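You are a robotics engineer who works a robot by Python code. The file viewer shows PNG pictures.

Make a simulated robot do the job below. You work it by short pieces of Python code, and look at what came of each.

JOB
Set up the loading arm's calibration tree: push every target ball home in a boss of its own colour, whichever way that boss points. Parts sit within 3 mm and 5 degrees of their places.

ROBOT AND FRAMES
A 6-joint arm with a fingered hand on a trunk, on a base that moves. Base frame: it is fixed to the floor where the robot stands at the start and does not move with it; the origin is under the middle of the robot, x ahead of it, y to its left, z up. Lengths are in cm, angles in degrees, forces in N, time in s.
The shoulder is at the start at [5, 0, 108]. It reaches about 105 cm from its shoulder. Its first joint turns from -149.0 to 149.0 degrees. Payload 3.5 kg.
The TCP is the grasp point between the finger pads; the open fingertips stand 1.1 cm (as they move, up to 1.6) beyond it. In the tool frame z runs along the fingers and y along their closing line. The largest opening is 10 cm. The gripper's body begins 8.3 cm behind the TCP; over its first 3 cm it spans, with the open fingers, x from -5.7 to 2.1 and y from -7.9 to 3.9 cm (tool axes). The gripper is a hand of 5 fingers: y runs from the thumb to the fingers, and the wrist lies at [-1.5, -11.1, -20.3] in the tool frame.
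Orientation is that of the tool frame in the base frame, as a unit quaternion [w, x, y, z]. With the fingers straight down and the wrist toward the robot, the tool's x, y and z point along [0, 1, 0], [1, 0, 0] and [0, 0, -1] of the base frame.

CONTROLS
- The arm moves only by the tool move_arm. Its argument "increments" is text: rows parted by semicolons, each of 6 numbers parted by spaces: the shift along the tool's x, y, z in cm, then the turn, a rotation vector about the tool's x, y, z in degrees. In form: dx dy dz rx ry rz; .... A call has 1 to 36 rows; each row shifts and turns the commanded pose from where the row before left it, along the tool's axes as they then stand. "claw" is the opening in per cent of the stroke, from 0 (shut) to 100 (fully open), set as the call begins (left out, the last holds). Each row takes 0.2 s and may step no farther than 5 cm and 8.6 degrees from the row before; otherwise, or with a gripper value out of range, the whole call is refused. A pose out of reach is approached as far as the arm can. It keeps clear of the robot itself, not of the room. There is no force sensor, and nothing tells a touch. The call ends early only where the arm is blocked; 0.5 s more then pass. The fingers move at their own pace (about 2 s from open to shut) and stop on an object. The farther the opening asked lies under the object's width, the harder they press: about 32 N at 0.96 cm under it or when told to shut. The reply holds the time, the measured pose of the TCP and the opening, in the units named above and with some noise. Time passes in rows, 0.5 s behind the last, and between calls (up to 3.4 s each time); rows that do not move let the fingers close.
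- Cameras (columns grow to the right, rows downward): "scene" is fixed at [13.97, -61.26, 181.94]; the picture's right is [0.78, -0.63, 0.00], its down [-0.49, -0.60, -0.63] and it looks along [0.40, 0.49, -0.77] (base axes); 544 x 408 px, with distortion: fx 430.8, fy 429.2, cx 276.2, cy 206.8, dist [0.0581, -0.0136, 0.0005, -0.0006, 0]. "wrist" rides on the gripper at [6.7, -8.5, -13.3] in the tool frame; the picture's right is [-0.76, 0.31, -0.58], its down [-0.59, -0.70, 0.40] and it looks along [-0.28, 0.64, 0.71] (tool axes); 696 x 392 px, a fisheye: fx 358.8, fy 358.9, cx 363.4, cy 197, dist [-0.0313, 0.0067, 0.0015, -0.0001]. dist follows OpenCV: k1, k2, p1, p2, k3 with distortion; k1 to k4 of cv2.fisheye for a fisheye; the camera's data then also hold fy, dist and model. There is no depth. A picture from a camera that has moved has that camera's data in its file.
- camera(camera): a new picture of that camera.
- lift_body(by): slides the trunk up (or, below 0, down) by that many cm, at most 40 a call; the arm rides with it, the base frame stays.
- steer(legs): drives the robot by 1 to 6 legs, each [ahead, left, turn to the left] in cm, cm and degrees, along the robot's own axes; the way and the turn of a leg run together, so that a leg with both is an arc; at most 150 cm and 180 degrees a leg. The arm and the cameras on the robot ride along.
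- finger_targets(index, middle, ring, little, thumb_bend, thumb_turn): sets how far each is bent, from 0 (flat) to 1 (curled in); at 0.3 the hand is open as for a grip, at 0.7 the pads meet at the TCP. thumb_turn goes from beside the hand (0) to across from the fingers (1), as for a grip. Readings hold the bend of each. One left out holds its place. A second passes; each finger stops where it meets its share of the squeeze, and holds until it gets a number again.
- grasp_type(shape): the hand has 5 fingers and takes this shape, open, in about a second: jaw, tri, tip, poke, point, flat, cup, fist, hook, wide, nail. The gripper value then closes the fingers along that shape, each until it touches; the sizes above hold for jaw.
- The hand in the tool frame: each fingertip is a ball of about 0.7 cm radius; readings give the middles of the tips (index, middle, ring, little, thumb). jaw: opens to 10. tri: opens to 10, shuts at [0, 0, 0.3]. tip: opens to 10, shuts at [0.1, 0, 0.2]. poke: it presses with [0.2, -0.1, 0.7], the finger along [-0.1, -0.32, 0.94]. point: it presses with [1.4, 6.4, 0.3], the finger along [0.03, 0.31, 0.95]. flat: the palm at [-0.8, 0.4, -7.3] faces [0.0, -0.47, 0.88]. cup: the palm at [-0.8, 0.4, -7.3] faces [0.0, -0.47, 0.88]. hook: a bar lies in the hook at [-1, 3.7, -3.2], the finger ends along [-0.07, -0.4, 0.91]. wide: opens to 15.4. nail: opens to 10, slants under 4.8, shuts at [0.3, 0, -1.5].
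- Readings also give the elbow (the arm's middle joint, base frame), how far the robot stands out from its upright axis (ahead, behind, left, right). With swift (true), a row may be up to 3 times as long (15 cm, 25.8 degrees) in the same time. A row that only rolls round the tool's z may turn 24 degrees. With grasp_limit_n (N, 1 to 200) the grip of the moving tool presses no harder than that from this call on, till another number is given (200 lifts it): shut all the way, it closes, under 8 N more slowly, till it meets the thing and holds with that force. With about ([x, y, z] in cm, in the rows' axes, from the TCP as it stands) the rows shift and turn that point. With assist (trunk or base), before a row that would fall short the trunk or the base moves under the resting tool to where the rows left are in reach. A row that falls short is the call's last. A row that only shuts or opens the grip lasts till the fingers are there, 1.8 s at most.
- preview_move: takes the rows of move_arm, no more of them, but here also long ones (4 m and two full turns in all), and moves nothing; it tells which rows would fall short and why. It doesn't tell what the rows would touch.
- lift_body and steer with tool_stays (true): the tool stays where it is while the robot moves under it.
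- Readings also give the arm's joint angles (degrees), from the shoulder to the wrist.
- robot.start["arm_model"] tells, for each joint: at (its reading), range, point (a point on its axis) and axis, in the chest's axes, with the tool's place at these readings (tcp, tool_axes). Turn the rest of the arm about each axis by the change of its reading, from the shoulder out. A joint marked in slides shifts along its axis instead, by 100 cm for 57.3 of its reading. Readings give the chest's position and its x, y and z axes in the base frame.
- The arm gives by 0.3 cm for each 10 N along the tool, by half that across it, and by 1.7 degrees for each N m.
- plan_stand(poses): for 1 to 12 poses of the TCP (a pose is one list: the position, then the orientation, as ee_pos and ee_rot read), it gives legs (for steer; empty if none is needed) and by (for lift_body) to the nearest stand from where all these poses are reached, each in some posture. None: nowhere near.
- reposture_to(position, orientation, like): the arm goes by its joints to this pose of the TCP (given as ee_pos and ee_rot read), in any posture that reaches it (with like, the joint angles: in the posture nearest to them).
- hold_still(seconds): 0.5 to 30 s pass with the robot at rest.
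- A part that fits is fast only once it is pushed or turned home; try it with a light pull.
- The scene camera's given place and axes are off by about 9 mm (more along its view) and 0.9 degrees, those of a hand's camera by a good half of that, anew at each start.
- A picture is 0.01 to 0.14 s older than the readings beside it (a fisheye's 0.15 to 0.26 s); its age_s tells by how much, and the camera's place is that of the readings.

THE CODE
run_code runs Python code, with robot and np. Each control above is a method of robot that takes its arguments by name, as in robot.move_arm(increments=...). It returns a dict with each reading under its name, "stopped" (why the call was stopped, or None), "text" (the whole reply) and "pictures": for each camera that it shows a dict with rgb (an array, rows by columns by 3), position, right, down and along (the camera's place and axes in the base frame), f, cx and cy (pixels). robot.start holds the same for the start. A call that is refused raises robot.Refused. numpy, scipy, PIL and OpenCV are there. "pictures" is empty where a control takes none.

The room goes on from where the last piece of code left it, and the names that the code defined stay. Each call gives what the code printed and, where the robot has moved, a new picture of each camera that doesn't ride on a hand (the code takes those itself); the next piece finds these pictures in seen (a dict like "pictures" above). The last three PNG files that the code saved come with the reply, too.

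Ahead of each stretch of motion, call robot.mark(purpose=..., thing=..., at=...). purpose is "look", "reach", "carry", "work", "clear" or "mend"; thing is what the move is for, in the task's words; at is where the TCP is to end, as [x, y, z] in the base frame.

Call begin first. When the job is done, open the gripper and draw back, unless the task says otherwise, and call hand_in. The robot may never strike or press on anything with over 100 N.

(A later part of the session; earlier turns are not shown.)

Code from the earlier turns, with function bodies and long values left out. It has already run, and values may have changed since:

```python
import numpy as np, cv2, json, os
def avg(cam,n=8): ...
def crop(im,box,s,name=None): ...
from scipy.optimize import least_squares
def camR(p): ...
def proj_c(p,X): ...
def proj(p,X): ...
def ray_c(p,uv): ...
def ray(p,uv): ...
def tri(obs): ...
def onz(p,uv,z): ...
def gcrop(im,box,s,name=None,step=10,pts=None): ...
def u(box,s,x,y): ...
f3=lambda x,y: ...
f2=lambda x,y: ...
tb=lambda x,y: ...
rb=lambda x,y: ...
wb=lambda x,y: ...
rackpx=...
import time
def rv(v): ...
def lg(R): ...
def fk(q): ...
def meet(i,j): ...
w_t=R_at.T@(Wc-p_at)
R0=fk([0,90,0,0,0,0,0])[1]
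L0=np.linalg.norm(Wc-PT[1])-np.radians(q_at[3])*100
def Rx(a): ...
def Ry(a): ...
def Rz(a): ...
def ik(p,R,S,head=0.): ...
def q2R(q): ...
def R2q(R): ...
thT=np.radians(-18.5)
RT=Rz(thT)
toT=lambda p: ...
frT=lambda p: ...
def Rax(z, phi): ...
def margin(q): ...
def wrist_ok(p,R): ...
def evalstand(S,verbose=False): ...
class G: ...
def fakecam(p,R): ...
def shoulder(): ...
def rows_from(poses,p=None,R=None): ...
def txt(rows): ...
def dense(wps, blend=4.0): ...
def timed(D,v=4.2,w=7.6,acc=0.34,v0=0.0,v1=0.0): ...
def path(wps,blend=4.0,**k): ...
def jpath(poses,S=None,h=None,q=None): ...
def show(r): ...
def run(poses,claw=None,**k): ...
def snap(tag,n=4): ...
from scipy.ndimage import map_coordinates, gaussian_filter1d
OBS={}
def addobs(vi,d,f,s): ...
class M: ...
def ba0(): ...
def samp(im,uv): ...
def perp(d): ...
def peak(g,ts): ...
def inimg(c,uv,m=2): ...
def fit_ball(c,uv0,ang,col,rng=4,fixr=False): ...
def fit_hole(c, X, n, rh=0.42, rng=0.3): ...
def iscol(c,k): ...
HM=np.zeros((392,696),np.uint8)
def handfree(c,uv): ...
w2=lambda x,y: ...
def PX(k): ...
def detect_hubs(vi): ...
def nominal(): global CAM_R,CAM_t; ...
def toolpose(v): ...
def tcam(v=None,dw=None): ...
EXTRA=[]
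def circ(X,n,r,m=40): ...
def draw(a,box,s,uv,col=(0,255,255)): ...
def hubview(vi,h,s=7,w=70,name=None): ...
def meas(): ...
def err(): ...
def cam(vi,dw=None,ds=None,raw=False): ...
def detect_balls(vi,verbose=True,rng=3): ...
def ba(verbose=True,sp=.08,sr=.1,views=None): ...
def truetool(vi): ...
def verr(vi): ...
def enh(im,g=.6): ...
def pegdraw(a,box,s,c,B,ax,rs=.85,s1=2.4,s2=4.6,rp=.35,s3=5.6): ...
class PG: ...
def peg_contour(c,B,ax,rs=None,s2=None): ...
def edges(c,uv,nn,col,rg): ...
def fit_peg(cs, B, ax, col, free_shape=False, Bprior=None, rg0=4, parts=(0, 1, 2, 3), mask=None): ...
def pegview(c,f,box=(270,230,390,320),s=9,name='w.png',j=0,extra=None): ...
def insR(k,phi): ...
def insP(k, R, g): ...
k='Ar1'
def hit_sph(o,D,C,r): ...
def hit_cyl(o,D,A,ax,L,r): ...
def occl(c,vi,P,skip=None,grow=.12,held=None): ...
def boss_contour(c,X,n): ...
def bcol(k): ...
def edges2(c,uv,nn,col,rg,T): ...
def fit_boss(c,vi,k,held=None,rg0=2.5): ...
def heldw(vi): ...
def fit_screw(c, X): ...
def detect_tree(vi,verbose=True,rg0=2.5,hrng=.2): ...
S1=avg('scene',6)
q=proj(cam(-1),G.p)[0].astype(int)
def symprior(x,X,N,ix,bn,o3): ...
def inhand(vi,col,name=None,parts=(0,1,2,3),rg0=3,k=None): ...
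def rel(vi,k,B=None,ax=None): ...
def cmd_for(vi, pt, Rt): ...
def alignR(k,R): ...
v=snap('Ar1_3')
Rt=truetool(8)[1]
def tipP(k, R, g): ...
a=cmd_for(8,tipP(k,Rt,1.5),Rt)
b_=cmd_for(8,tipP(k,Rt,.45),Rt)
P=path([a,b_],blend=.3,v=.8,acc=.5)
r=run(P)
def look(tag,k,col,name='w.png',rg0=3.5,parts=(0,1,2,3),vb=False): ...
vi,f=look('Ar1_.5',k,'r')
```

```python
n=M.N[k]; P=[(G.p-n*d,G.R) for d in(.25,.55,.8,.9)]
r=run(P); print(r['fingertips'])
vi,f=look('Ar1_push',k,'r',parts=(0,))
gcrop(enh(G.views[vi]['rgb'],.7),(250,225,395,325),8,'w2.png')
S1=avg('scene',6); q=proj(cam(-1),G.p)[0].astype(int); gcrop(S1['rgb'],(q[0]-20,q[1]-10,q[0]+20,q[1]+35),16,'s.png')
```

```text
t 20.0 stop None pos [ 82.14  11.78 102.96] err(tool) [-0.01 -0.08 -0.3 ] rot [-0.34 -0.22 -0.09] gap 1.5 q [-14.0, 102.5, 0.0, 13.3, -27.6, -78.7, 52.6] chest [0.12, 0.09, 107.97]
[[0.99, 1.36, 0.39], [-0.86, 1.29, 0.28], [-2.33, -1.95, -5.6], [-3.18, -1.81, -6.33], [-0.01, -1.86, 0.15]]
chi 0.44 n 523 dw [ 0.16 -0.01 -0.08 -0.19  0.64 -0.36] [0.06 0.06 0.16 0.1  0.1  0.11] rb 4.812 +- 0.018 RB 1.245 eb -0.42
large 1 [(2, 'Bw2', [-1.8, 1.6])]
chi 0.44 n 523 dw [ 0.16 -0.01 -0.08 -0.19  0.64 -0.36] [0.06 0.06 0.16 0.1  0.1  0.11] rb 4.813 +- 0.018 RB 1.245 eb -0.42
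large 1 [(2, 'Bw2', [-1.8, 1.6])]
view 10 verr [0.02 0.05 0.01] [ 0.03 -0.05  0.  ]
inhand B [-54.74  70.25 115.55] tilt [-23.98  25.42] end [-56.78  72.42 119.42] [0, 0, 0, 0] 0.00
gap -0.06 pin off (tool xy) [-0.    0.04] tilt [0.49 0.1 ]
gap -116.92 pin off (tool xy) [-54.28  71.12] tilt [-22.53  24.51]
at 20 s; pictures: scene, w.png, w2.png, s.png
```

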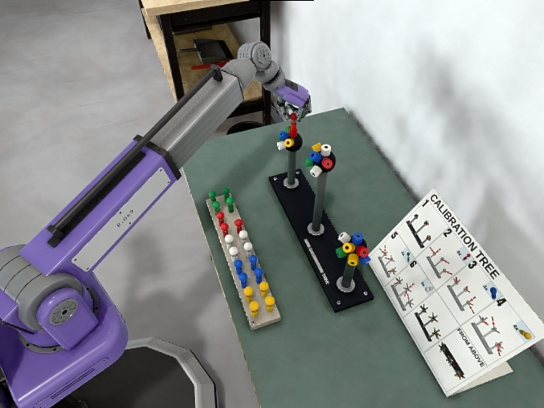

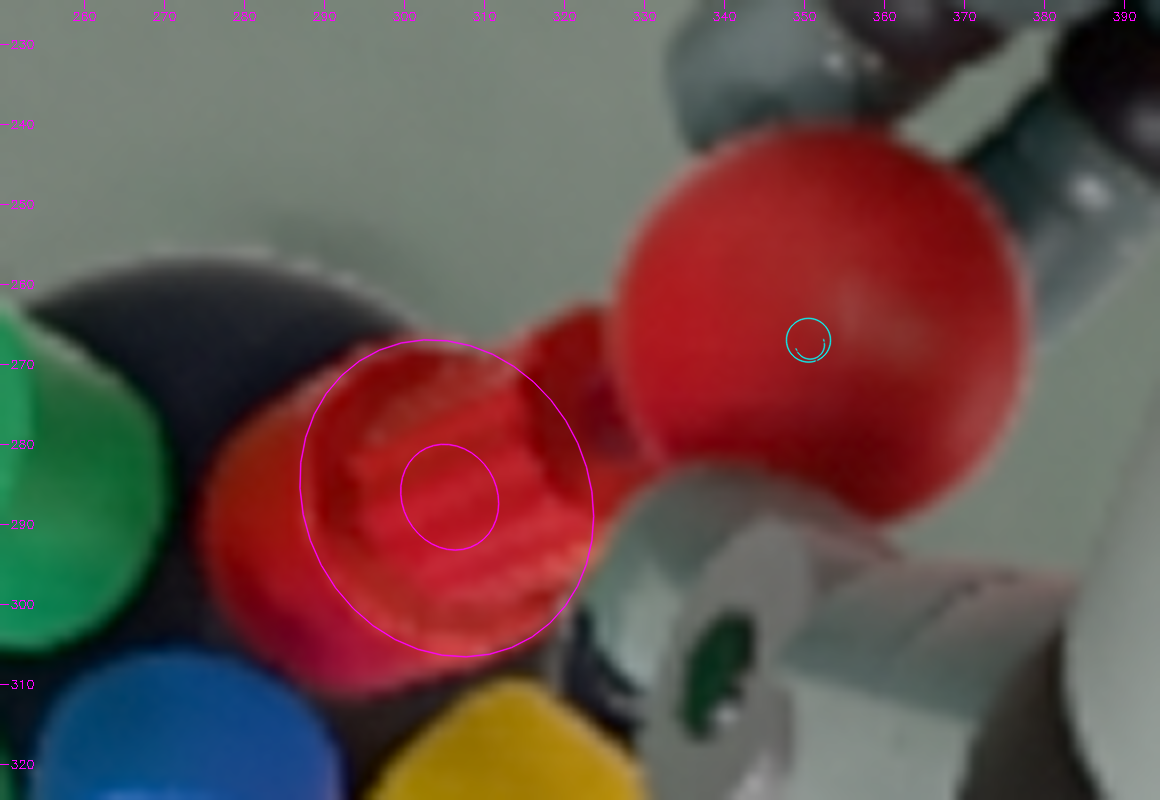

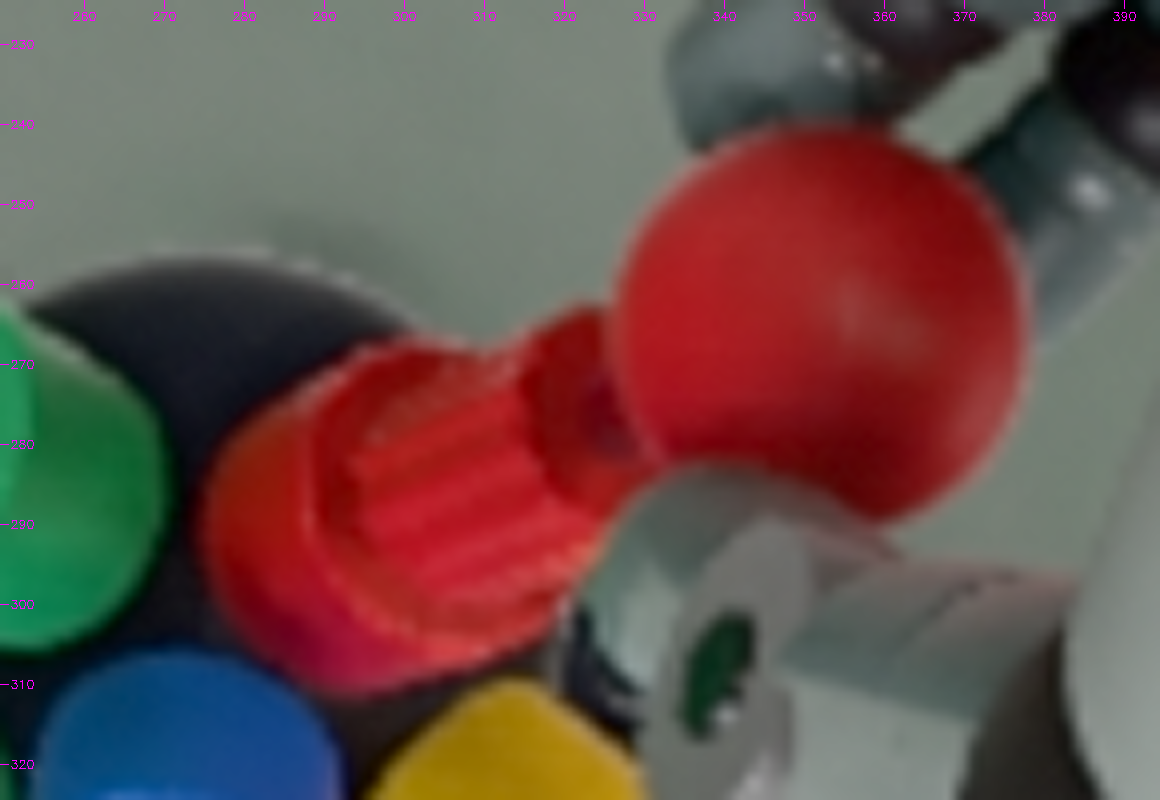

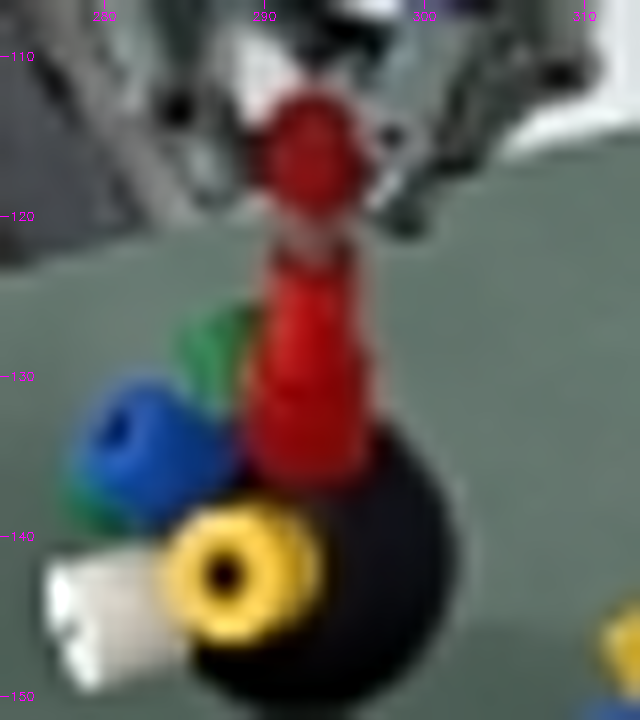

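```python
def ballrel(vi,k,col,B0=None):
    tc=tcam(G.views[vi]); B0=G.B if B0 is None else B0; uv=proj(tc,B0)[0]; L=np.linalg.norm(B0-tc['position'])
    f=fit_ball(tc,uv,np.arcsin(M.RB/L)+M.eb/359,col,rng=5)
    if f is None: print('no ball'); return None
    c=cam(vi); d=ray(c,f['uv'])[0]; n=M.N[k]; X=PX(k); A=np.c_[d,-n]; t,s=np.linalg.lstsq(A,X-c['position'],rcond=None)[0]
    side=np.cross(n,d); side/=np.linalg.norm(side); La=M.RB/np.sin(f['ang']-M.eb/359)
    print('ball px',f['uv'],'n',f['n'],'height on axis %.2f side %.2f'%(s,(c['position']+t*d-X)@side),'dist axis %.2f size %.2f'%(t,La),'height by size %.2f'%((c['position']+La*d-X)@n))
    return s
for i in (8,9,10): ballrel(i,k,'r')
P=[(G.p+n*d,G.R) for d in(.3,.6,.75)]
r=run(P); print(r['fingertips'])
def look(tag,k,col,name='w.png',rg0=3.5,peg=True,vb=False):
    v=snap(tag); vi=len(G.views)-1; v['held']=(G.B,G.ax); M.dv[vi]=M.dv[vi-1].copy(); detect_tree(vi,vb,rg0=rg0); baq(); detect_tree(vi,vb); baq(); print('view',vi,'verr',*verr(vi))
    rel(vi,k)
    if peg: f=inhand(vi,col,name,k=k); rel(vi,k,f['B'],f['ax'])
    else: f=ballrel(vi,k,col); gcrop(enh(v['rgb'],.7),(250,225,395,325),7,name)
    return vi,f
import io,contextlib
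def baq():
    with contextlib.redirect_stdout(io.StringIO()) as s: ba(False)
    G.balog=s.getvalue()
vi,f=look('Ar1_pull',k,'r',peg=False)
```

```text
ball px [350.12 268.2 ] n 48 height on axis 7.84 side 0.01 dist axis 17.15 size 17.28 height by size 7.74
ball px [350.2  267.92] n 57 height on axis 5.48 side -0.09 dist axis 17.08 size 17.22 height by size 5.37
ball px [351.91 266.09] n 46 height on axis 5.03 side -0.01 dist axis 17.02 size 17.25 height by size 4.85
t 20.8 stop None pos [ 82.26  11.68 103.12] err(tool) [-0.03  0.09  0.29] rot [ 0.07 -0.28  0.07] gap 1.3 q [-14.0, 102.7, 0.0, 13.3, -27.5, -79.2, 52.4] chest [0.16, 0.1, 108.0]
[[0.99, 1.36, 0.39], [-0.86, 1.29, 0.28], [-2.33, -1.95, -5.6], [-3.18, -1.81, -6.33], [0.06, -1.74, 0.28]]
view 11 verr [0.04 0.14 0.02] [ 0.04 -0.04  0.03]
gap 0.01 pin off (tool xy) [-0.04  0.07] tilt [ 0.46 -0.22]
ball px [350.68 266.46] n 52 height on axis 5.10 side 0.02 dist axis 16.96 size 17.21 height by size 4.90
at 21 s; pictures: scene, w.png
```

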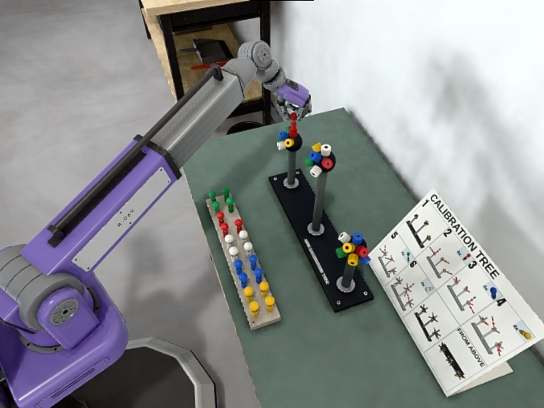

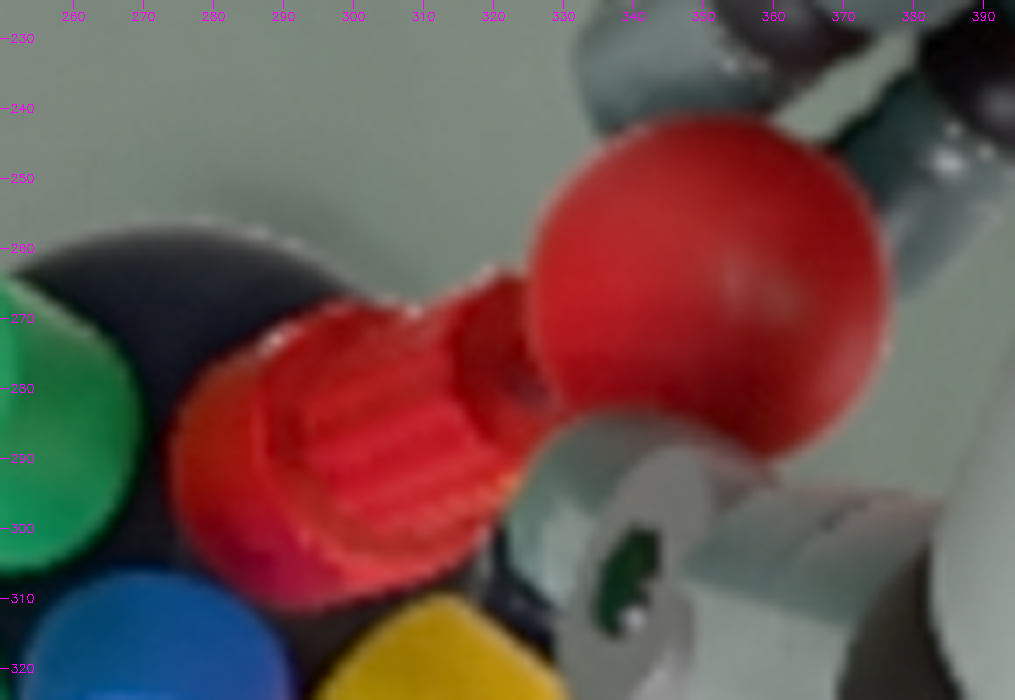

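```python
r=run([(G.p+n*.25,G.R)]); print(r['fingertips'])
vi,f=look('Ar1_pull2',k,'r',peg=False)
```

```text
t 21.5 stop None pos [ 82.29  11.68 103.52] err(tool) [-0.    0.11  0.14] rot [-0.03 -0.33 -0.08] gap 1.42 q [-14.0, 103.0, 0.0, 13.4, -27.5, -79.4, 52.2] chest [0.14, 0.2, 107.94]
[[1.04, 1.34, 0.37], [-0.95, 1.22, 0.32], [-2.33, -1.95, -5.6], [-3.18, -1.81, -6.33], [0.0, -1.9, 0.44]]
view 12 verr [-0.    0.11 -0.04] [ 0.04 -0.    0.01]
gap 0.57 pin off (tool xy) [ 0.05 -0.05] tilt [ 0.49 -0.15]
ball px [350.53 267.38] n 50 height on axis 5.41 side -0.02 dist axis 17.24 size 17.23 height by size 5.42
at 22 s; pictures: scene, w.png
```

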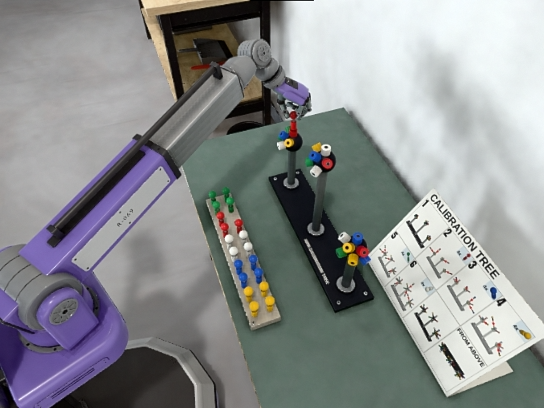

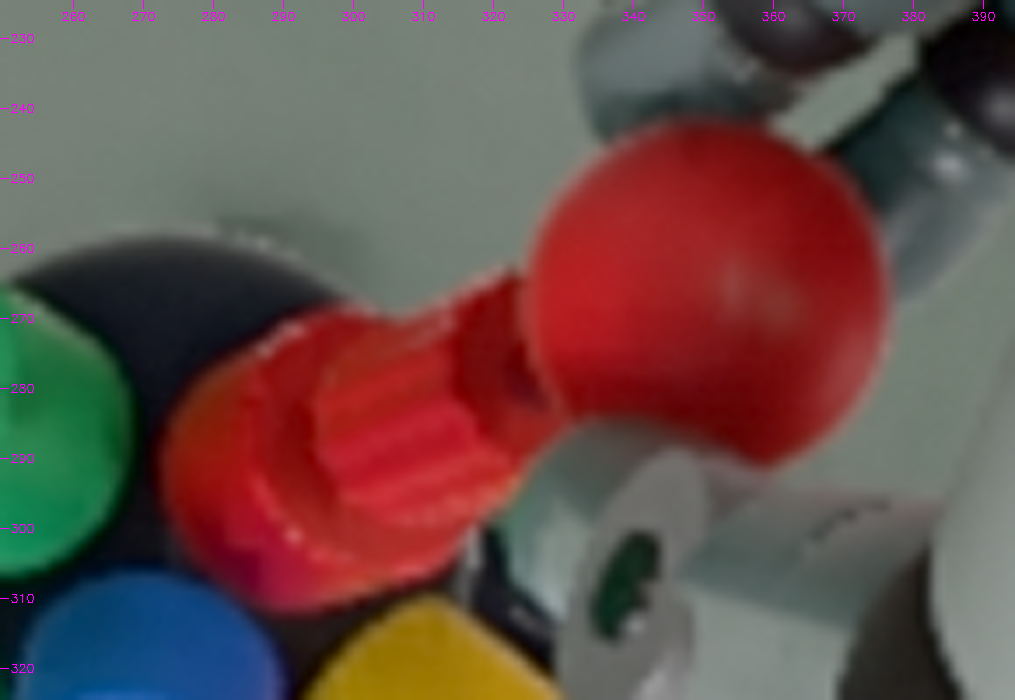

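```python
robot.mark(purpose='work',thing='red target ball',at=insP(k,Rt,0).round(1).tolist())
r=run([(G.p-n*d,G.R) for d in(.3,.7,1.1,1.4)]); print(r['fingertips'])
vi,f=look('Ar1_push2',k,'r',peg=False)
```

```text
t 22.8 stop None pos [ 82.21  11.69 102.39] err(tool) [-0.04  0.04 -0.13] rot [-0.08 -0.22 -0.08] gap 1.64 q [-13.9, 102.1, 0.0, 13.3, -27.6, -78.4, 52.7] chest [0.1, 0.17, 107.94]
[[0.93, 1.23, 0.3], [-1.0, 1.01, 0.28], [-2.33, -1.95, -5.6], [-3.18, -1.81, -6.33], [-0.03, -1.7, 0.21]]
view 13 verr [-0.   -0.02 -0.05] [ 0.01 -0.02 -0.02]
gap -0.61 pin off (tool xy) [0.  0.1] tilt [ 0.58 -0.04]
ball px [357.27 264.02] n 69 height on axis 5.01 side 0.02 dist axis 16.53 size 16.69 height by size 4.88
at 23 s; pictures: scene, w.png
```

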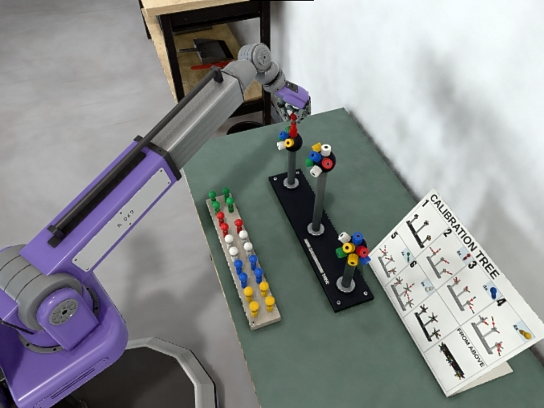

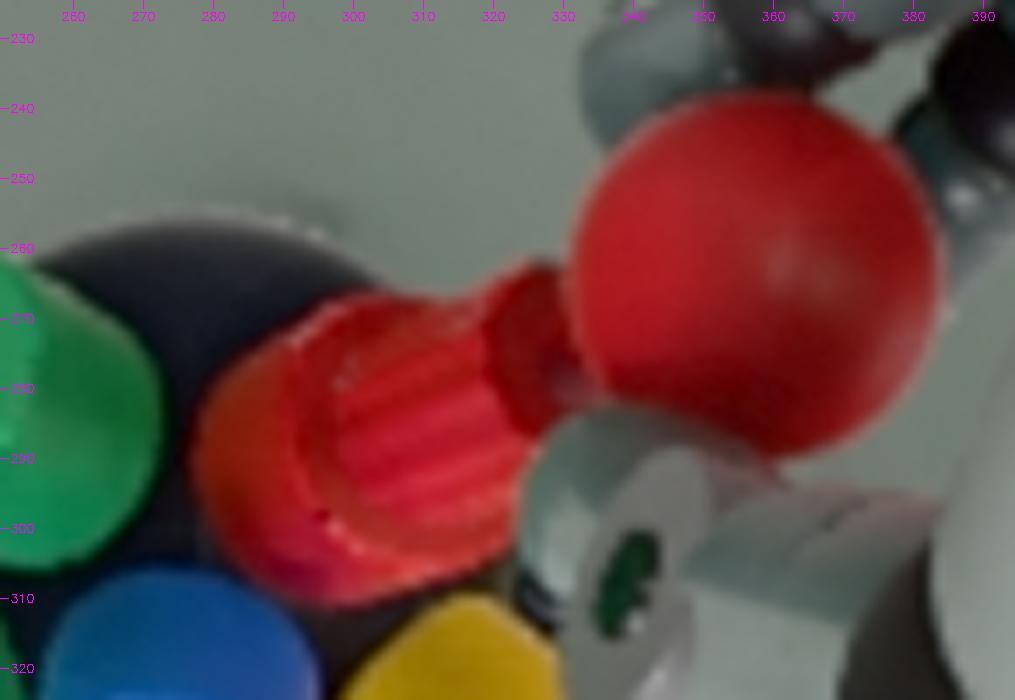

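```python
robot.mark(purpose='clear',thing='red target ball',at=(G.p+n*5).round(1).tolist())
p0=G.p.copy()
P=[(p0+n*.15,G.R),(p0+n*.25,G.R),(p0+n*.3,G.R)]+timed(dense([(p0+n*.3,G.R),(p0+n*5,G.R)]),v=2.5)
r=run(P,claw=38); print(r['fingertips'])
M.placed['Ar1']=len(G.views)
v=snap('Ar1_out'); vi=len(G.views)-1; M.dv[vi]=M.dv[vi-1].copy(); detect_tree(vi,True,rg0=3.5); baq(); print(G.balog)
def placedrel(vi,k):
    p,R=truetool(vi); return ballrel(vi,k,k[1],B0=R.T@(PX(k)+M.N[k]*5-p))
placedrel(vi,k)
hubview(vi,'A',s=6,w=95,name='w.png')
```

```text
t 24.8 stop None pos [ 82.27  11.78 107.17] err(tool) [0.08 0.04 0.09] rot [-0.08 -0.22 -0.08] gap 3.93 q [-14.0, 105.9, 0.0, 13.9, -27.3, -81.8, 50.9] chest [0.14, 0.19, 107.94]
[[0.92, 2.62, 0.41], [-0.95, 2.54, 0.42], [-2.31, -1.68, -3.97], [-3.3, -1.6, -4.92], [0.03, -2.75, 0.18]]
14 Ar1 b(0.8,0.8) n39 | Ab b(1.2,1.0) n44 | Ay h(2.4,1.1) b-h(-0.8,-0.7) eb0.3 | Aw b(1.2,0.8) n32 | Ag1 h(1.2,0.5) b-h(1.1,0.9) eb0.3 | Ag2 b(1.2,0.5) n44 | Ar2 b(0.8,0.5) n30 | A s(0.5,0.5,-0.1) | s1(0.6,0.7) | s2(0.6,0.4)
chi 0.47 n 595 dw [ 0.15 -0.02 -0.04 -0.21  0.67 -0.27] [0.06 0.06 0.15 0.1  0.1  0.1 ] rb 4.820 +- 0.016 RB 1.245 eb -0.42
large 2 [(2, 'Bw2', [-1.7, 1.6]), (13, 'Ar1', [-1.3, 0.7])]

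ball px [313.78 284.52] n 67 height on axis 5.13 side -0.04 dist axis 20.44 size 20.48 height by size 5.09
at 25 s; pictures: scene, w.png
```

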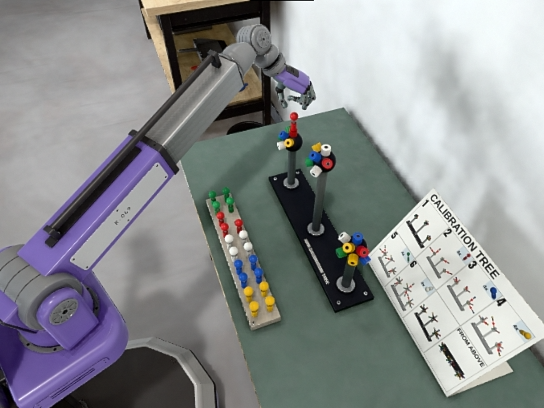

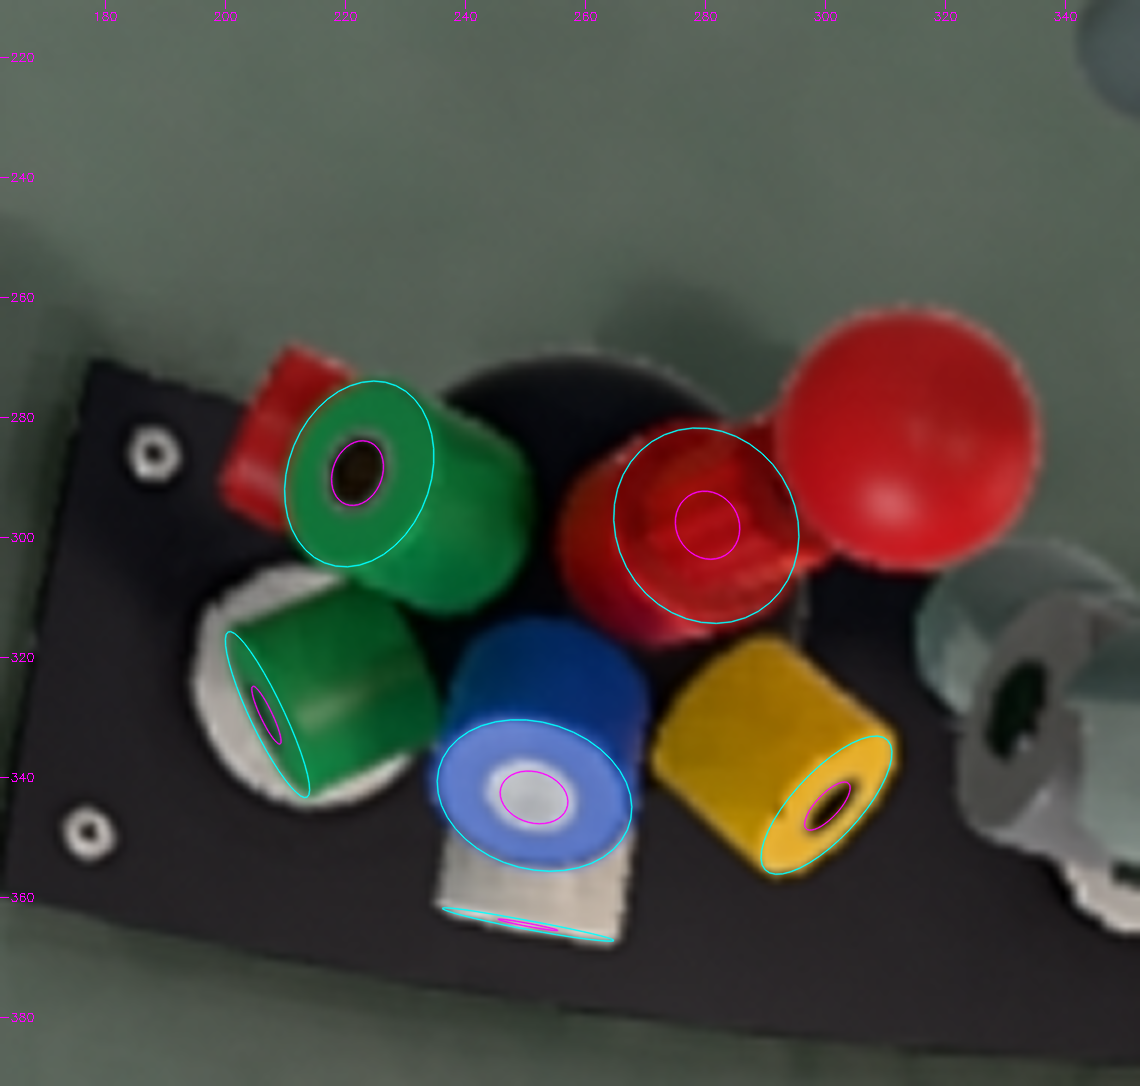

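```python
def chain(pts,n=3):
    out=[]
    for a,b in zip(pts[:-1],pts[1:]):
        for t in np.arange(n)/n: out.append(np.array(a)*(1-t)+np.array(b)*t)
    return out+[np.array(pts[-1],float)]
def handmodel(op):
    y=2.6 if op else 1.35; d=y-1.35; S=[]
    for x in(.9,-.9): S+=chain([(x,y,.4,.75),(x,y+1.0-.3*d,-1.3,.85),(x,3.6+.4*d,-3.5,1.05),(x*1.2,2.6,-8,1.3)])
    S+=chain([(0,-1.9-.7*d,.3,.85),(0,-3.3-.7*d,-1.9,1.15),(0,-4.0-.3*d,-5.3,1.35),(0,-4.2,-9,2.0)])
    S+=chain([(-2.4,-1.7,-4.2,.8),(-2.6,0,-2.9,.9),(-2.8,2.2,-3.2,1.05),(-2.9,2.2,-8,1.3)])
    S+=chain([(-3.3,-1.6,-5,.8),(-3.8,-.3,-3.9,.9),(-4.4,1.6,-4.4,1.05),(-4.6,1.6,-8.5,1.3)])
    for x in(.6,-1.7,-4): S+=chain([(x,1.8,-9,1.9),(x*.8-.3,-4.5,-13,2.4)])
    S+=chain([(-1.5,-5.8,-13.6,4.0),(-1.5,-8.2,-16.4,4.6),(-1.5,-11.1,-20.3,6.3)],2)+[np.array((6.7,-8.8,-14,3.0))]
    return np.array(S)
HS={True:handmodel(True),False:handmodel(False)}
PEGS=np.array([(0.1,-.25,.25,1.25),(.1,-.25,2.9,.9),(.1,-.25,3.8,.9),(.1,-.25,4.7,.9),(.1,-.25,5.9,.45)])
def dseg(C,a,b):
    ab=b-a; t=np.clip((C-a)@ab/(ab@ab),0,1); return np.linalg.norm(C-a-t[:,None]*ab,axis=1)
def dbox(C,lo,hi):
    return np.linalg.norm(np.maximum(np.maximum(np.array(lo)-C,C-np.array(hi)),0),axis=1)
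def envdist(C,placed,inrack,skip=()):
    T=toT(C); D={}
    D['table']=dbox(T,(-32,-75,0),(38,57,72.2)); D['wall']=37-T[:,0]; D['rack']=dbox(T,(-28,-25,70),(-19,25,74.6)); D['plate']=dbox(T,(-5,-28,70),(8,27,74.3))
    cn=np.array([-.93,0,.37]); s=(T-np.array([11,0,72]))@cn
    D['card']=np.maximum(s,dbox(T,(10,-58,70),(30,-12.5,102)))
    for h in 'ABC':
        D[h]=np.linalg.norm(C-M.H[h],axis=1)-3; D['post'+h]=dseg(C,M.H[h],M.H[h]-[0,0,30])-1.3
    for k,n in M.N.items():
        if k in skip: continue
        D[k]=dseg(C,M.H[k[0]],M.H[k[0]]+n*(M.rb-.5))-1.3
        if k in placed: D['P'+k]=np.minimum(np.linalg.norm(C-PX(k)-n*5.05,axis=1)-1.25,dseg(C,PX(k),PX(k)+n*4)-.85)
    for k in inrack:
        if k not in skip: D[k]=np.minimum(np.linalg.norm(C-M.X[k],axis=1)-1.25,dseg(C,M.X[k],M.X[k]-[0,0,5])-.85)
    return D
def spheres(p,R,op,held,S=None):
    A=HS[op]
    if held: A=np.vstack([A,PEGS])
    C=A[:,:3]@R.T+p; r=A[:,3]
    if S is not None:
        W=p+R@w_t; d=(S-W)/np.linalg.norm(S-W); t=np.arange(4,46,4.); C=np.vstack([C,W+t[:,None]*d]); r=np.r_[r,np.where(t<np.linalg.norm(S-W)-36,6,8.5)]
    return C,r
def clearance(poses,op,held,placed,inrack,skip=(),S=None,each=False):
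    Cs,rs=zip(*[spheres(p,R,op,held,S) for p,R in poses]); m=len(rs[0]); C=np.vstack(Cs); r=np.concatenate(rs); D=envdist(C,placed,inrack,skip)
    ks=list(D); A=np.array([D[k]-r for k in ks])
    if each: return A.min(0).reshape(-1,m).min(1)
    j,i=np.unravel_index(np.argmin(A),A.shape); return round(float(A[j,i]),2),ks[j],int(i//m),int(i%m)
PH=np.arange(-180,180,10)
def nomins(k,ph,g): R=Rax(-M.N[k],ph); return PX(k)+M.N[k]*(g+5.25),R
def nompick(b,ph,h): R=Rax([0,0,-1],ph); return M.X[b]-R@np.array([.08,-.28,.25])+[0,0,h],R
def ikm(p,R,Ss,head):
    # margins for many shoulders; q5<0 branch and q5>0 branch
    W=(p+R@w_t-Ss)@Rz(head); L=np.linalg.norm(W,axis=1); yaw=np.arctan2(W[:,1],W[:,0])+head; el=np.arcsin(W[:,2]/L)
    ex=np.c_[np.cos(el)*np.cos(yaw),np.cos(el)*np.sin(yaw),np.sin(el)]; ey=np.c_[-np.sin(yaw),np.cos(yaw),0*yaw]; ez=np.cross(ex,ey); Q=R@R0.T
    m00=ex@Q[:,0]; b=np.degrees(np.arccos(np.clip(m00,-1,1))); a=np.degrees(np.arctan2(ey@Q[:,0],-ez@Q[:,0])); c=np.degrees(np.arctan2(ex@Q[:,1],ex@Q[:,2]))
    m=np.minimum.reduce([(L-L0)*4,(L0+33.16-L)*4,np.degrees(el)+52,48-np.degrees(el),115-b,b-10])
    return np.minimum.reduce([m,164-abs(a),172-abs(c)]),np.minimum.reduce([m,abs(a)-16,abs(c)-8])
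gx,gy,gz=np.meshgrid(np.arange(-92,-60,2.),np.arange(-30,41,2.5),np.array([84,92,100,108,114,120.]),indexing='ij'); ST=np.c_[gx.ravel(),gy.ravel(),gz.ravel()]; SB=frT(ST)
order='rbygw'; todo=[k for k in M.N if k not in M.placed]
FI={};FP={};CI={};CP={}
for k in todo:
    pl=[j for j in M.N if order.index(j[1])<=order.index(k[1]) and j!=k]; inr=[b for b in rackpx if order.index(b[0])>=order.index(k[1]) and b not in M.gone]
    CI[k]=np.array([min(clearance([nomins(k,ph,g) for g in(-.6,5)],True,False,pl,inr,skip=(k,))[0],9) for ph in PH])
    FI[k]=np.array([np.min([ikm(*nomins(k,ph,g),SB,thT) for g in(-.7,5)],0) for ph in PH])
    print('%4s'%k,' '.join('%2d'%x if x>0 else ' .' for x in CI[k]))
for b in rackpx:
    if b in M.gone: continue
    inr=[j for j in rackpx if order.index(j[0])>=order.index(b[0]) and j not in M.gone]
    CP[b]=np.array([clearance([nompick(b,ph,0)],True,False,[],inr,skip=(b,))[0] for ph in PH])
    FP[b]=np.array([np.min([ikm(*nompick(b,ph,h),SB,thT) for h in(0,4,8)],0) for ph in PH])
    print('%4s'%b,' '.join('%2d'%(x*10) if x>0 else ' .' for x in CP[b]))
print('    ',' '.join('%2d'%(abs(x)//10) for x in PH))
```

```text
Ab  3  3  3  3  3  3  3  4  4  4  4  4  4  4  4  3  3  3  3  3  3  3  3  3  3  3  4  4  4  4  4  4  4  4  3  3
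  Ay  .  .  .  .  .  .  .  .  0  1  2  2  3  3  3  3  3  3  3  4  4  4  3  3  3  3  3  3  3  3  2  1  0  0  .  .
  Aw  3  3  4  4  4  4  4  4  4  4  4  3  2  2  2  0  .  .  .  .  .  .  0  1  3  4  4  4  4  4  4  4  3  3  3  3
 Ag1  3  3  3  3  3  3  3  3  3  3  3  3  3  3  3  3  3  4  4  3  3  3  3  3  3  3  3  3  3  3  3  3  3  4  4  3
 Ag2  3  3  3  3  3  3  4  3  3  3  3  3  3  3  3  3  3  3  3  3  3  3  3  3  3  3  3  4  3  3  3  3  3  3  3  3
 Bw1  3  3  3  3  3  3  4  4  4  4  4  4  4  4  4  3  3  3  3  3  3  3  4  4  4  4  4  4  4  4  4  3  3  3  3  3
  Bb  4  4  4  4  4  4  4  4  4  4  4  4  4  4  4  4  4  4  4  4  4  4  4  4  4  4  4  4  4  4  4  4  4  4  4  4
  Br  4  4  4  4  4  4  4  4  4  4  4  4  4  4  4  4  4  4  5  4  4  4  4  4  4  4  4  4  4  4  4  4  4  4  5  5
 Bw2  4  4  3  2  0  0  0  1  2  1  1  2  2  4  4  3  3  3  2  2  2  3  4  4  4  4  4  4  4  4  5  5  5  5  5  5
  Bg  4  4  4  3  3  3  4  4  4  4  4  4  4  4  4  4  4  2  2  0  .  .  .  .  .  .  0  1  3  3  3  4  4  4  4  4
  By  4  4  5  5  4  4  4  4  4  4  4  4  4  4  4  4  4  4  5  5  4  4  4  4  3  3  4  4  4  4  4  4  4  4  4  4
  Cw  .  .  .  .  .  .  .  0  0  0  0  0  0  0  0  1  2  2  2  2  2  2  2  1  .  .  .  .  .  .  .  .  .  .  .  .
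 Cb1  4  4  4  4  4  4  4  3  3  3  3  3  4  4  4  4  4  4  4  4  4  3  2  2  3  3  3  3  3  3  3  4  4  4  4  4
 Cy1  3  3  3  4  3  3  3  4  4  4  3  3  3  3  3  3  3  3  3  3  3  3  3  4  3  3  3  3  3  4  3  3  3  3  2  3
  Cr  4  4  4  4  4  4  4  4  4  4  4  4  4  4  4  4  4  4  4  4  4  4  4  4  4  4  4  4  4  4  4  4  4  4  4  4
  Cg  3  3  3  3  3  4  4  4  4  4  4  4  2  2  2  1  0  .  .  .  .  .  0  1  2  3  3  4  4  4  4  4  4  4  4  3
 Cy2  3  3  4  3  3  3  3  3  3  4  4  3  3  3  3  3  3  3  3  3  3  3  3  3  3  3  3  3  3  4  4  3  3  3  3  3
 Cb2  .  .  .  .  .  .  .  .  .  .  .  .  .  .  1  3  4  4  4  4  4  4  3  3  3  3  2  0  .  .  .  .  .  .  .  .
 Ar2  3  4  4  4  4  4  4  4  4  4  4  4  4  4  4  4  4  4  4  4  4  3  2  1  1  .  .  .  .  .  .  .  .  .  0  1
 g0n  .  .  .  1  6  8  5  0  .  .  .  .  2  4  .  .  .  .  .  .  .  .  .  0  .  .  .  .  .  .  .  1  6  3  .  .
 g0f  .  .  .  .  .  5  5  0  .  .  .  .  2  7  8  3  .  .  .  .  .  1  5  0  .  .  .  .  .  .  .  1  .  .  .  .
 g1n  .  .  .  1  5  0  .  .  .  .  .  .  .  1  .  .  .  .  .  .  .  .  .  5  5  0  .  .  .  .  2  7  8  3  .  .
 g1f  .  .  .  .  .  0  .  .  .  .  .  .  .  1  6  3  .  .  .  .  .  1  6  8  5  0  .  .  .  .  2  4  .  .  .  .
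 r0n 15 15 14 11  5  0  .  .  .  .  .  .  .  1  6 10 11 14 15 14 11 10  5  0  .  .  .  .  .  .  .  1  6 10 14 16
 r1n  .  .  .  1  5  0  .  .  .  .  .  .  .  1  .  .  .  .  .  .  .  .  .  0  .  .  .  .  .  .  .  1  6  3  .  .
 r1f  .  .  .  .  .  5  4  0  .  .  .  .  3  7  8  3  .  .  .  .  .  1  5  0  .  .  .  .  .  .  .  1  .  .  .  .
 w0n  .  .  .  1  6  8  5  0  .  .  .  .  3  4  .  .  .  .  .  .  .  .  .  0  .  .  .  .  .  .  .  1  6  3  .  .
 w0f  .  .  .  .  .  5  5  0  .  .  .  .  2  7  8  3  .  .  .  .  .  1  5  0  .  .  .  .  .  .  .  1  .  .  .  .
 w1n  .  .  .  1  5  0  .  .  .  .  .  .  .  1  .  .  .  .  .  .  .  .  .  5  5  0  .  .  .  .  2  7  8  3  .  .
 w1f  .  .  .  .  0  0  .  .  .  .  .  .  .  1  6  3  .  .  .  .  .  1  6  8  5  0  .  .  .  .  2  4  .  .  .  .
 b0n  .  .  .  1  5  0  .  .  .  .  .  .  .  1  .  .  .  .  .  .  .  .  .  0  .  .  .  .  .  .  .  1  6  3  .  .
 b0f  .  .  .  .  .  0  .  .  .  .  .  .  .  1  6  3  .  .  .  .  .  1  5  0  .  .  .  .  .  .  .  1  .  .  .  .
 b1n  .  .  .  1  5  0  .  .  .  .  .  .  .  1  .  .  .  .  .  .  .  .  .  0  .  .  .  .  .  .  .  1  6  3  .  .
 b1f  .  .  .  .  .  0  .  .  .  .  .  .  .  1  6  3  .  .  .  .  .  1  5  0  .  .  .  .  .  .  .  1  .  .  .  .
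 y0n  .  .  .  1  6  9  5  0  .  .  .  .  3  4  .  .  .  .  .  .  .  .  .  0  .  .  .  .  .  .  .  1  6  3  .  .
 y0f  .  .  .  .  .  5  5  0  .  .  .  .  3  7  8  3  .  .  .  .  .  1  6  0  .  .  .  .  .  .  .  1  .  .  .  .
 y1n  .  .  .  1  5  0  .  .  .  .  .  .  .  1  .  .  .  .  .  .  .  .  .  5  5  0  .  .  .  .  3  7  8  3  .  .
 y1f  .  .  .  .  .  0  .  .  .  .  .  .  .  1  6  3  .  .  .  .  .  1  6  9  5  0  .  .  .  .  3  4  .  .  .  .
     18 17 16 15 14 13 12 11 10  9  8  7  6  5  4  3  2  1  0  1  2  3  4  5  6  7  8  9 10 11 12 13 14 15 16 17
at 25 s; pictures: none, as the robot has not moved
```

```python
import itertools,functools
MT=6
def pickclear(b,inr): return np.array([clearance([nompick(b,ph,0)],True,False,[],inr,skip=(b,))[0] for ph in PH])
PC={}
def getPC(b,inr):
    near=tuple(sorted(j for j in inr if j!=b and np.linalg.norm(M.X[j]-M.X[b])<7))
    if (b,near) not in PC: PC[(b,near)]=pickclear(b,list(near))
    return PC[(b,near)]
okI={k:((FI[k][:,0]>MT)&(CI[k]>1.9)[:,None]).any(0) for k in todo}
for k in todo: print(k,okI[k].sum(),end='; ')
print()
d=ST[:,None]-ST[None]; dxy=np.hypot(d[...,0],d[...,1]); TC=(np.where(dxy>0,2.5+.03*dxy,0)+np.where(d[...,2]!=0,1+.03*np.abs(d[...,2]),0)).astype(np.float32); del d,dxy
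S_now=toT(shoulder()[0]); print(S_now)
c0=np.full(len(ST),1e9,np.float32); i0=np.argmin(np.linalg.norm(ST-S_now,axis=1)); c0[i0]=0
def solve(c0):
    cur={((),()):c0}; back={}; key0=None; hist=[]
    for col in order:
        bs=[b for b in rackpx if b[0]==col and b not in M.gone]; ks=[k for k in M.N if k[1]==col and k not in M.placed]
        later=[j for j in rackpx if order.index(j[0])>order.index(col) and j not in M.gone]
        if not ks: continue
        cur={(frozenset(),frozenset()):list(cur.values())[0]}
        for step in range(len(ks)):
            nxt={}; bk={}
            for (db,dk),c in cur.items():
                fin=np.where(c<1e8)[0]
                if len(fin)==0: continue
                A=c[fin,None]+TC[fin]; frm=fin[A.argmin(0)]; cm=A.min(0)
                for b in bs:
                    if b in db: continue
                    pc=getPC(b,later+[j for j in bs if j not in db]); okp=((FP[b][:,0]>MT-2)&(pc>.45)[:,None]&(np.abs(PH)<=140)[:,None]).any(0)
                    for k in ks:
                        if k in dk: continue
                        cc=np.where(okp&okI[k],cm,1e9); key=(db|{b},dk|{k})
                        if key not in nxt: nxt[key]=np.full(len(ST),1e9); bk[key]=[None]*len(ST)
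                        for i in np.where(cc<nxt[key])[0]: bk[key][i]=((db,dk),frm[i],b,k)
                        nxt[key]=np.minimum(nxt[key],cc)
            hist.append(bk); cur=nxt
    key=list(cur)[0]; i=int(np.argmin(cur[key])); print('cost',cur[key][i]); out=[]
    for j in range(len(hist)-1,-1,-1):
        if key not in hist[j]: key=list(hist[j])[0]
        key2,i2,b,k=hist[j][key][i]; out.append((b,k,ST[i].tolist())); key,i=key2,i2
    return out[::-1]
t0=time.time(); plan=solve(c0); print(time.time()-t0)
for x in plan: print(x)
```

```text
Ab 2706; Ay 2735; Aw 2115; Ag1 1059; Ag2 2206; Bw1 1290; Bb 2709; Br 1922; Bw2 2516; Bg 2483; By 2216; Cw 2173; Cb1 1450; Cy1 2572; Cr 813; Cg 2155; Cy2 1863; Cb2 219; Ar2 353; 
[-67.68 -15.36 107.97]
cost 10.765578031539917
41.2039749622345
('r0n', 'Br', [-68.0, -15.0, 108.0])
('r1n', 'Cr', [-68.0, -15.0, 108.0])
('r1f', 'Ar2', [-68.0, 25.0, 108.0])
('b0f', 'Ab', [-68.0, 25.0, 108.0])
('b1f', 'Cb2', [-64.0, -15.0, 108.0])
('b0n', 'Bb', [-78.0, 10.0, 108.0])
('b1n', 'Cb1', [-78.0, 10.0, 108.0])
('y0n', 'Ay', [-78.0, 10.0, 108.0])
('y0f', 'By', [-78.0, 10.0, 108.0])
('y1n', 'Cy1', [-78.0, 10.0, 108.0])
('y1f', 'Cy2', [-78.0, 10.0, 108.0])
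('g0n', 'Ag1', [-78.0, 10.0, 108.0])
('g0f', 'Ag2', [-78.0, 10.0, 108.0])
('g1n', 'Bg', [-78.0, 10.0, 108.0])
('g1f', 'Cg', [-78.0, 10.0, 108.0])
('w0n', 'Aw', [-78.0, 10.0, 108.0])
('w0f', 'Bw1', [-78.0, 10.0, 108.0])
('w1n', 'Bw2', [-78.0, 10.0, 108.0])
('w1f', 'Cw', [-78.0, 10.0, 108.0])
at 25 s; pictures: none, as the robot has not moved
```

```python
GB=np.array([.08,-.27,.33])
def inrack(): return [b for b in rackpx if b not in M.gone]
def qmargin(J):
    J=np.atleast_2d(J); return np.minimum.reduce([J[:,3]*7,(19-J[:,3])*7,J[:,1]-38,138-J[:,1],115-abs(J[:,5]),abs(J[:,5])-10,164-abs(J[:,4]),172-abs(J[:,6])])
def fkw(q,S,h):
    R=Rz(h-np.radians(q[0]))@Ry(-np.radians(q[1]-90)); W=S+R[:,0]*(L0+np.radians(q[3])*100); R=R@Rx(np.radians(q[4]))@Ry(-np.radians(q[5]))@Rx(np.radians(q[6]))@R0
    return W-R@w_t,R
def ikb(p,R,S,h): return ik(p,R,S,h)[0]
def rot(A,B): return np.degrees(np.linalg.norm(lg(A.T@B)))
def pathlen(D): return sum(max(np.linalg.norm(b[0]-a[0])/4.2,rot(a[1],b[1])/7.6) for a,b in zip(D[:-1],D[1:]))
def transit(pre,post,op,held,skip_pre=(),skip_post=(),want=2.5,tries=60,S=None,h=None,q0=None,seed=0,vb=True):
    # pre: fixed poses at the start (first = current), post: fixed poses at the end
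    if S is None: S,h=shoulder()
    a,b=pre[-1],post[0]; qa,qb=ikb(*a,S,h),ikb(*b,S,h); rs=np.random.RandomState(seed); pl=list(M.placed); inr=inrack(); ts=np.linspace(0,1,15); w=lg(a[1].T@b[1])
    ca=clearance([a],op,held,pl,inr,S=S)[0]; cb=clearance([b],op,held,pl,inr,S=S)[0]
    need=np.minimum(want,np.minimum(ca-.15+ts*12,cb-.15+(1-ts)*12)); m0=min(qmargin(qa)[0],qmargin(qb)[0],5)-.5
    def make(x):
        out=[]
        for t in ts:
            Rc=a[1]@rv(w*t); pc=a[0]*(1-t)+b[0]*t
            if x[9]>0:
                pj,Rj=fkw(qa*(1-t)+qb*t,S,h); Rc=Rj; pc=pc*(1-x[10])+pj*x[10]
            out.append((pc+x[:3]*np.sin(np.pi*t)+x[3:6]*np.sin(2*np.pi*t),rv(x[6:9]*np.sin(np.pi*t))@Rc))
        return out
    def cost(x):
        D=make(x); J=jpath(D,S,h,qa); c=clearance(D,op,held,pl,inr,S=S,each=True); m=qmargin(J)
        dq=np.abs(np.diff(J[:,4:],axis=0)).max(1)/12; dl=np.array([max(np.linalg.norm(q[0]-p[0])/4.2,rot(p[1],q[1])/7.6) for p,q in zip(D[:-1],D[1:])])
        pen=np.maximum(need-c,0).sum()*5+np.maximum(m0-m,0).sum()*1.5+(100 if np.abs(J[-1]-qb).max()>2 else 0)
        return np.maximum(dl,dq).sum()+.02*sum(np.linalg.norm(q[0]-p[0]) for p,q in zip(D[:-1],D[1:]))+.02*np.abs(x[:6]).sum()+np.abs(x[6:9]).sum()+pen,pen
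    best=None
    for mode,mix in((0,0),(1,0),(1,1)):
        for off in ([0,0,0],RT@[-6,0,4]):
            x=np.r_[off,np.zeros(6),mode,mix]; c=cost(x)
            if best is None or c[0]<best[0][0]: best=(c,x)
    it=0; sg=4.
    while (best[0][1]>1e-6 and it<tries*8) or (it<tries and np.abs(best[1][:9]).sum()>0):
        x=best[1].copy(); s=sg*rs.choice([.3,.6,1.]); x[:3]+=rs.randn(3)*s; x[3:6]+=rs.randn(3)*s*.5*(rs.rand()<.6); x[6:9]+=rs.randn(3)*.03*s*(rs.rand()<.3)
        if rs.rand()<.25: x=best[1].copy(); x[:9]*=rs.uniform(.6,1,9)
        c=cost(x); it+=1
        if c[0]<best[0][0]: best=(c,x)
    D=dense(list(pre[:-1])+make(best[1])+list(post[1:]),blend=2.5); P=timed(D)
    J=jpath(P,S,h,ikb(*pre[0],S,h)); cl=clearance(D[::3],op,held,pl,inr,skip=tuple(skip_pre)+tuple(skip_post),S=S)
    if vb: print('transit rows',len(P),'pen %.2f'%best[0][1],'x',best[1].round(1),'clear',cl,'of',len(D[::3]),'margin %.1f'%qmargin(J).min(),'max dq',np.abs(np.diff(J,axis=0)).max(0)[4:].round())
    return P,best[0][1]
def pickpose(b,ph,hh): R=Rax([0,0,-1],ph); return M.X[b]-R@GB+[0,0,hh],R
def options(b,k,S=None,h=None,Rcur=None,top=4,vb=True,minc=.45):
    if S is None: S,h=shoulder()
    Rcur=G.R if Rcur is None else Rcur; inr=inrack(); pl=list(M.placed); pk=[];ins=[]
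    for ph in range(-150,151,5):
        Q=[pickpose(b,ph,x) for x in(0,4,8)]; J=np.array([ikb(*x,S,h) for x in Q]); m=qmargin(J).min()
        if m>3:
            c=clearance(Q[:1],True,False,pl,inr,skip=(b,))[0]; c2=clearance(Q,True,False,pl,[],S=S)[0]
            if c>=minc and c2>2: pk.append((ph,m,c,Q[0][1],J[0]))
    for ph in range(-180,180,5):
        Q=[nomins(k,ph,g) for g in(-.8,2,6.5)]; J=np.array([ikb(*x,S,h) for x in Q]); m=qmargin(J).min()
        if m>3:
            c=clearance(Q,True,False,pl,[j for j in inr if j!=b],skip=(k,),S=S)[0]
            if c>1.8: ins.append((ph,m,c,Q[0][1],J[0]))
    out=[]
    for p in pk:
        for i in ins:
            dj=np.abs(p[4]-i[4])[4:].max(); t=rot(Rcur,p[3])+2*max(rot(p[3],i[3]),dj*.65)
            out.append((t-1.5*min(p[1],12)-2*min(i[1],18)-60*min(p[2],.9)-8*min(i[2],3),p[0],i[0],round(p[1]),p[2],round(i[1]),i[2],round(t)))
    out.sort()
    if vb: print(b,k,[tuple(float(np.round(x,2)) for x in o) for o in out[:top]])
    return out
for b in('r1f','r0n','r1n'):
    for k in('Br','Cr'): options(b,k,top=1)
S25=frT([-68,25,108])
for b in('r1f','r0n','r1n'): options(b,'Ar2',S25,0.,top=1)
```

```text
r1f Br [(159.27, -125.0, -85.0, 13.0, 0.75, 16.0, 4.4, 279.0)]
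r1f Cr [(196.6, -125.0, -70.0, 13.0, 0.75, 5.0, 4.19, 294.0)]
r0n Br [(203.76, -145.0, -110.0, 6.0, 0.84, 3.0, 4.45, 294.0)]
r0n Cr [(248.5, -140.0, -70.0, 9.0, 0.58, 5.0, 4.19, 330.0)]
r1n Br [(209.43, -140.0, -105.0, 6.0, 0.58, 6.0, 4.42, 289.0)]
r1n Cr [(252.22, -140.0, -70.0, 6.0, 0.58, 5.0, 4.19, 330.0)]
r1f Ar2 [(190.72, -50.0, -10.0, 5.0, 0.79, 7.0, 4.13, 284.0)]
r0n Ar2 []
r1n Ar2 []
at 25 s; pictures: none, as the robot has not moved
```

```python
RP=[Rax([0,0,-1],ph) for ph in PH]
ROT={}
for k in todo:
    RI=[Rax(-M.N[k],ph) for ph in PH]; ROT[k]=np.degrees(np.arccos(np.clip((np.einsum('aij,bij->ab',np.array(RP),np.array(RI))-1)/2,-1,1))).astype(np.float32)
CC={}
def cyc(b,k,inr):
    pc=getPC(b,inr); key=(b,k,pc.tobytes())
    if key not in CC:
        mp=FP[b][:,0]; mi=FI[k][:,0]
        cp=np.where((mp>4)&(pc>.45)[:,None]&(np.abs(PH)<=140)[:,None],(np.abs(PH)/38*.35-np.minimum(pc,.9))[:,None]+.06*np.maximum(12-mp,0),1e9).astype(np.float32)
        ci=np.where((mi>4)&(CI[k]>1.9)[:,None],.08*np.maximum(14-mi,0),1e9).astype(np.float32)
        best=np.full(len(ST),1e9,np.float32)
        for i in np.where((cp<1e8).any(1))[0]: best=np.minimum(best,cp[i]+(ci+(2*np.maximum(ROT[k][i],60)/38)[:,None]).min(0))
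        CC[key]=best
    return CC[key]
d=ST[:,None]-ST[None]; dxy=np.hypot(d[...,0],d[...,1]); TC=(np.where(dxy>0,3+.05*dxy,0)+np.where(d[...,2]!=0,1.5+.08*np.abs(d[...,2]),0)).astype(np.float32); del d,dxy
def solve(c0):
    cur={0:c0}; hist=[]
    for col in order:
        bs=[b for b in rackpx if b[0]==col and b not in M.gone]; ks=[k for k in M.N if k[1]==col and k not in M.placed]
        later=[j for j in rackpx if order.index(j[0])>order.index(col) and j not in M.gone]
        if not ks: continue
        cur={(frozenset(),frozenset()):list(cur.values())[0]}
        for step in range(len(ks)):
            nxt={}; bk={}
            for (db,dk),c in cur.items():
                fin=np.where(c<min(c.min()+14,1e8))[0]
                if len(fin)==0: continue
                A=c[fin,None]+TC[fin]; frm=fin[A.argmin(0)]; cm=A.min(0)
                for b in bs:
                    if b in db: continue
                    for k in ks:
                        if k in dk: continue
                        cc=cm+cyc(b,k,later+[j for j in bs if j not in db]); key=(db|{b},dk|{k})
                        if key not in nxt: nxt[key]=np.full(len(ST),1e9); bk[key]=[None]*len(ST)
                        for i in np.where(cc<nxt[key])[0]: bk[key][i]=((db,dk),frm[i],b,k,cc[i]-cm[i])
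                        nxt[key]=np.minimum(nxt[key],cc)
            hist.append(bk); cur=nxt
    key=list(cur)[0]; i=int(np.argmin(cur[key])); print('cost',cur[key][i]); out=[]
    for j in range(len(hist)-1,-1,-1):
        if key not in hist[j]: key=list(hist[j])[0]
        key2,i2,b,k,c=hist[j][key][i]; out.append((b,k,ST[i].tolist(),round(float(c),1))); key,i=key2,i2
    return out[::-1]
t0=time.time(); plan=solve(c0); print(time.time()-t0)
for x in plan: print(x)
```

```text
cost 84.97376036643982
33.83865451812744
('r1f', 'Ar2', [-68.0, 30.0, 108.0], 5.1)
('r0n', 'Br', [-72.0, -30.0, 108.0], 2.3)
('r1n', 'Cr', [-72.0, -30.0, 108.0], 2.4)
('b0f', 'Cb2', [-72.0, -30.0, 108.0], 5.6)
('b0n', 'Ab', [-80.0, 12.5, 108.0], 2.5)
('b1f', 'Bb', [-80.0, 12.5, 108.0], 2.6)
('b1n', 'Cb1', [-80.0, 12.5, 108.0], 2.8)
('y0f', 'Ay', [-80.0, 12.5, 108.0], 2.6)
('y0n', 'By', [-80.0, 12.5, 108.0], 2.3)
('y1f', 'Cy2', [-80.0, 12.5, 108.0], 4.3)
('y1n', 'Cy1', [-80.0, 12.5, 108.0], 2.3)
('g0n', 'Cg', [-80.0, 12.5, 108.0], 5.9)
('g1n', 'Bg', [-80.0, 12.5, 108.0], 5.6)
('g0f', 'Ag1', [-80.0, 12.5, 108.0], 3.2)
('g1f', 'Ag2', [-80.0, 12.5, 108.0], 4.2)
('w1f', 'Cw', [-80.0, 12.5, 108.0], 2.8)
('w1n', 'Bw2', [-80.0, 12.5, 108.0], 5.0)
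('w0n', 'Aw', [-80.0, 12.5, 108.0], 4.7)
('w0f', 'Bw1', [-80.0, 12.5, 108.0], 2.5)
at 25 s; pictures: none, as the robot has not moved
```

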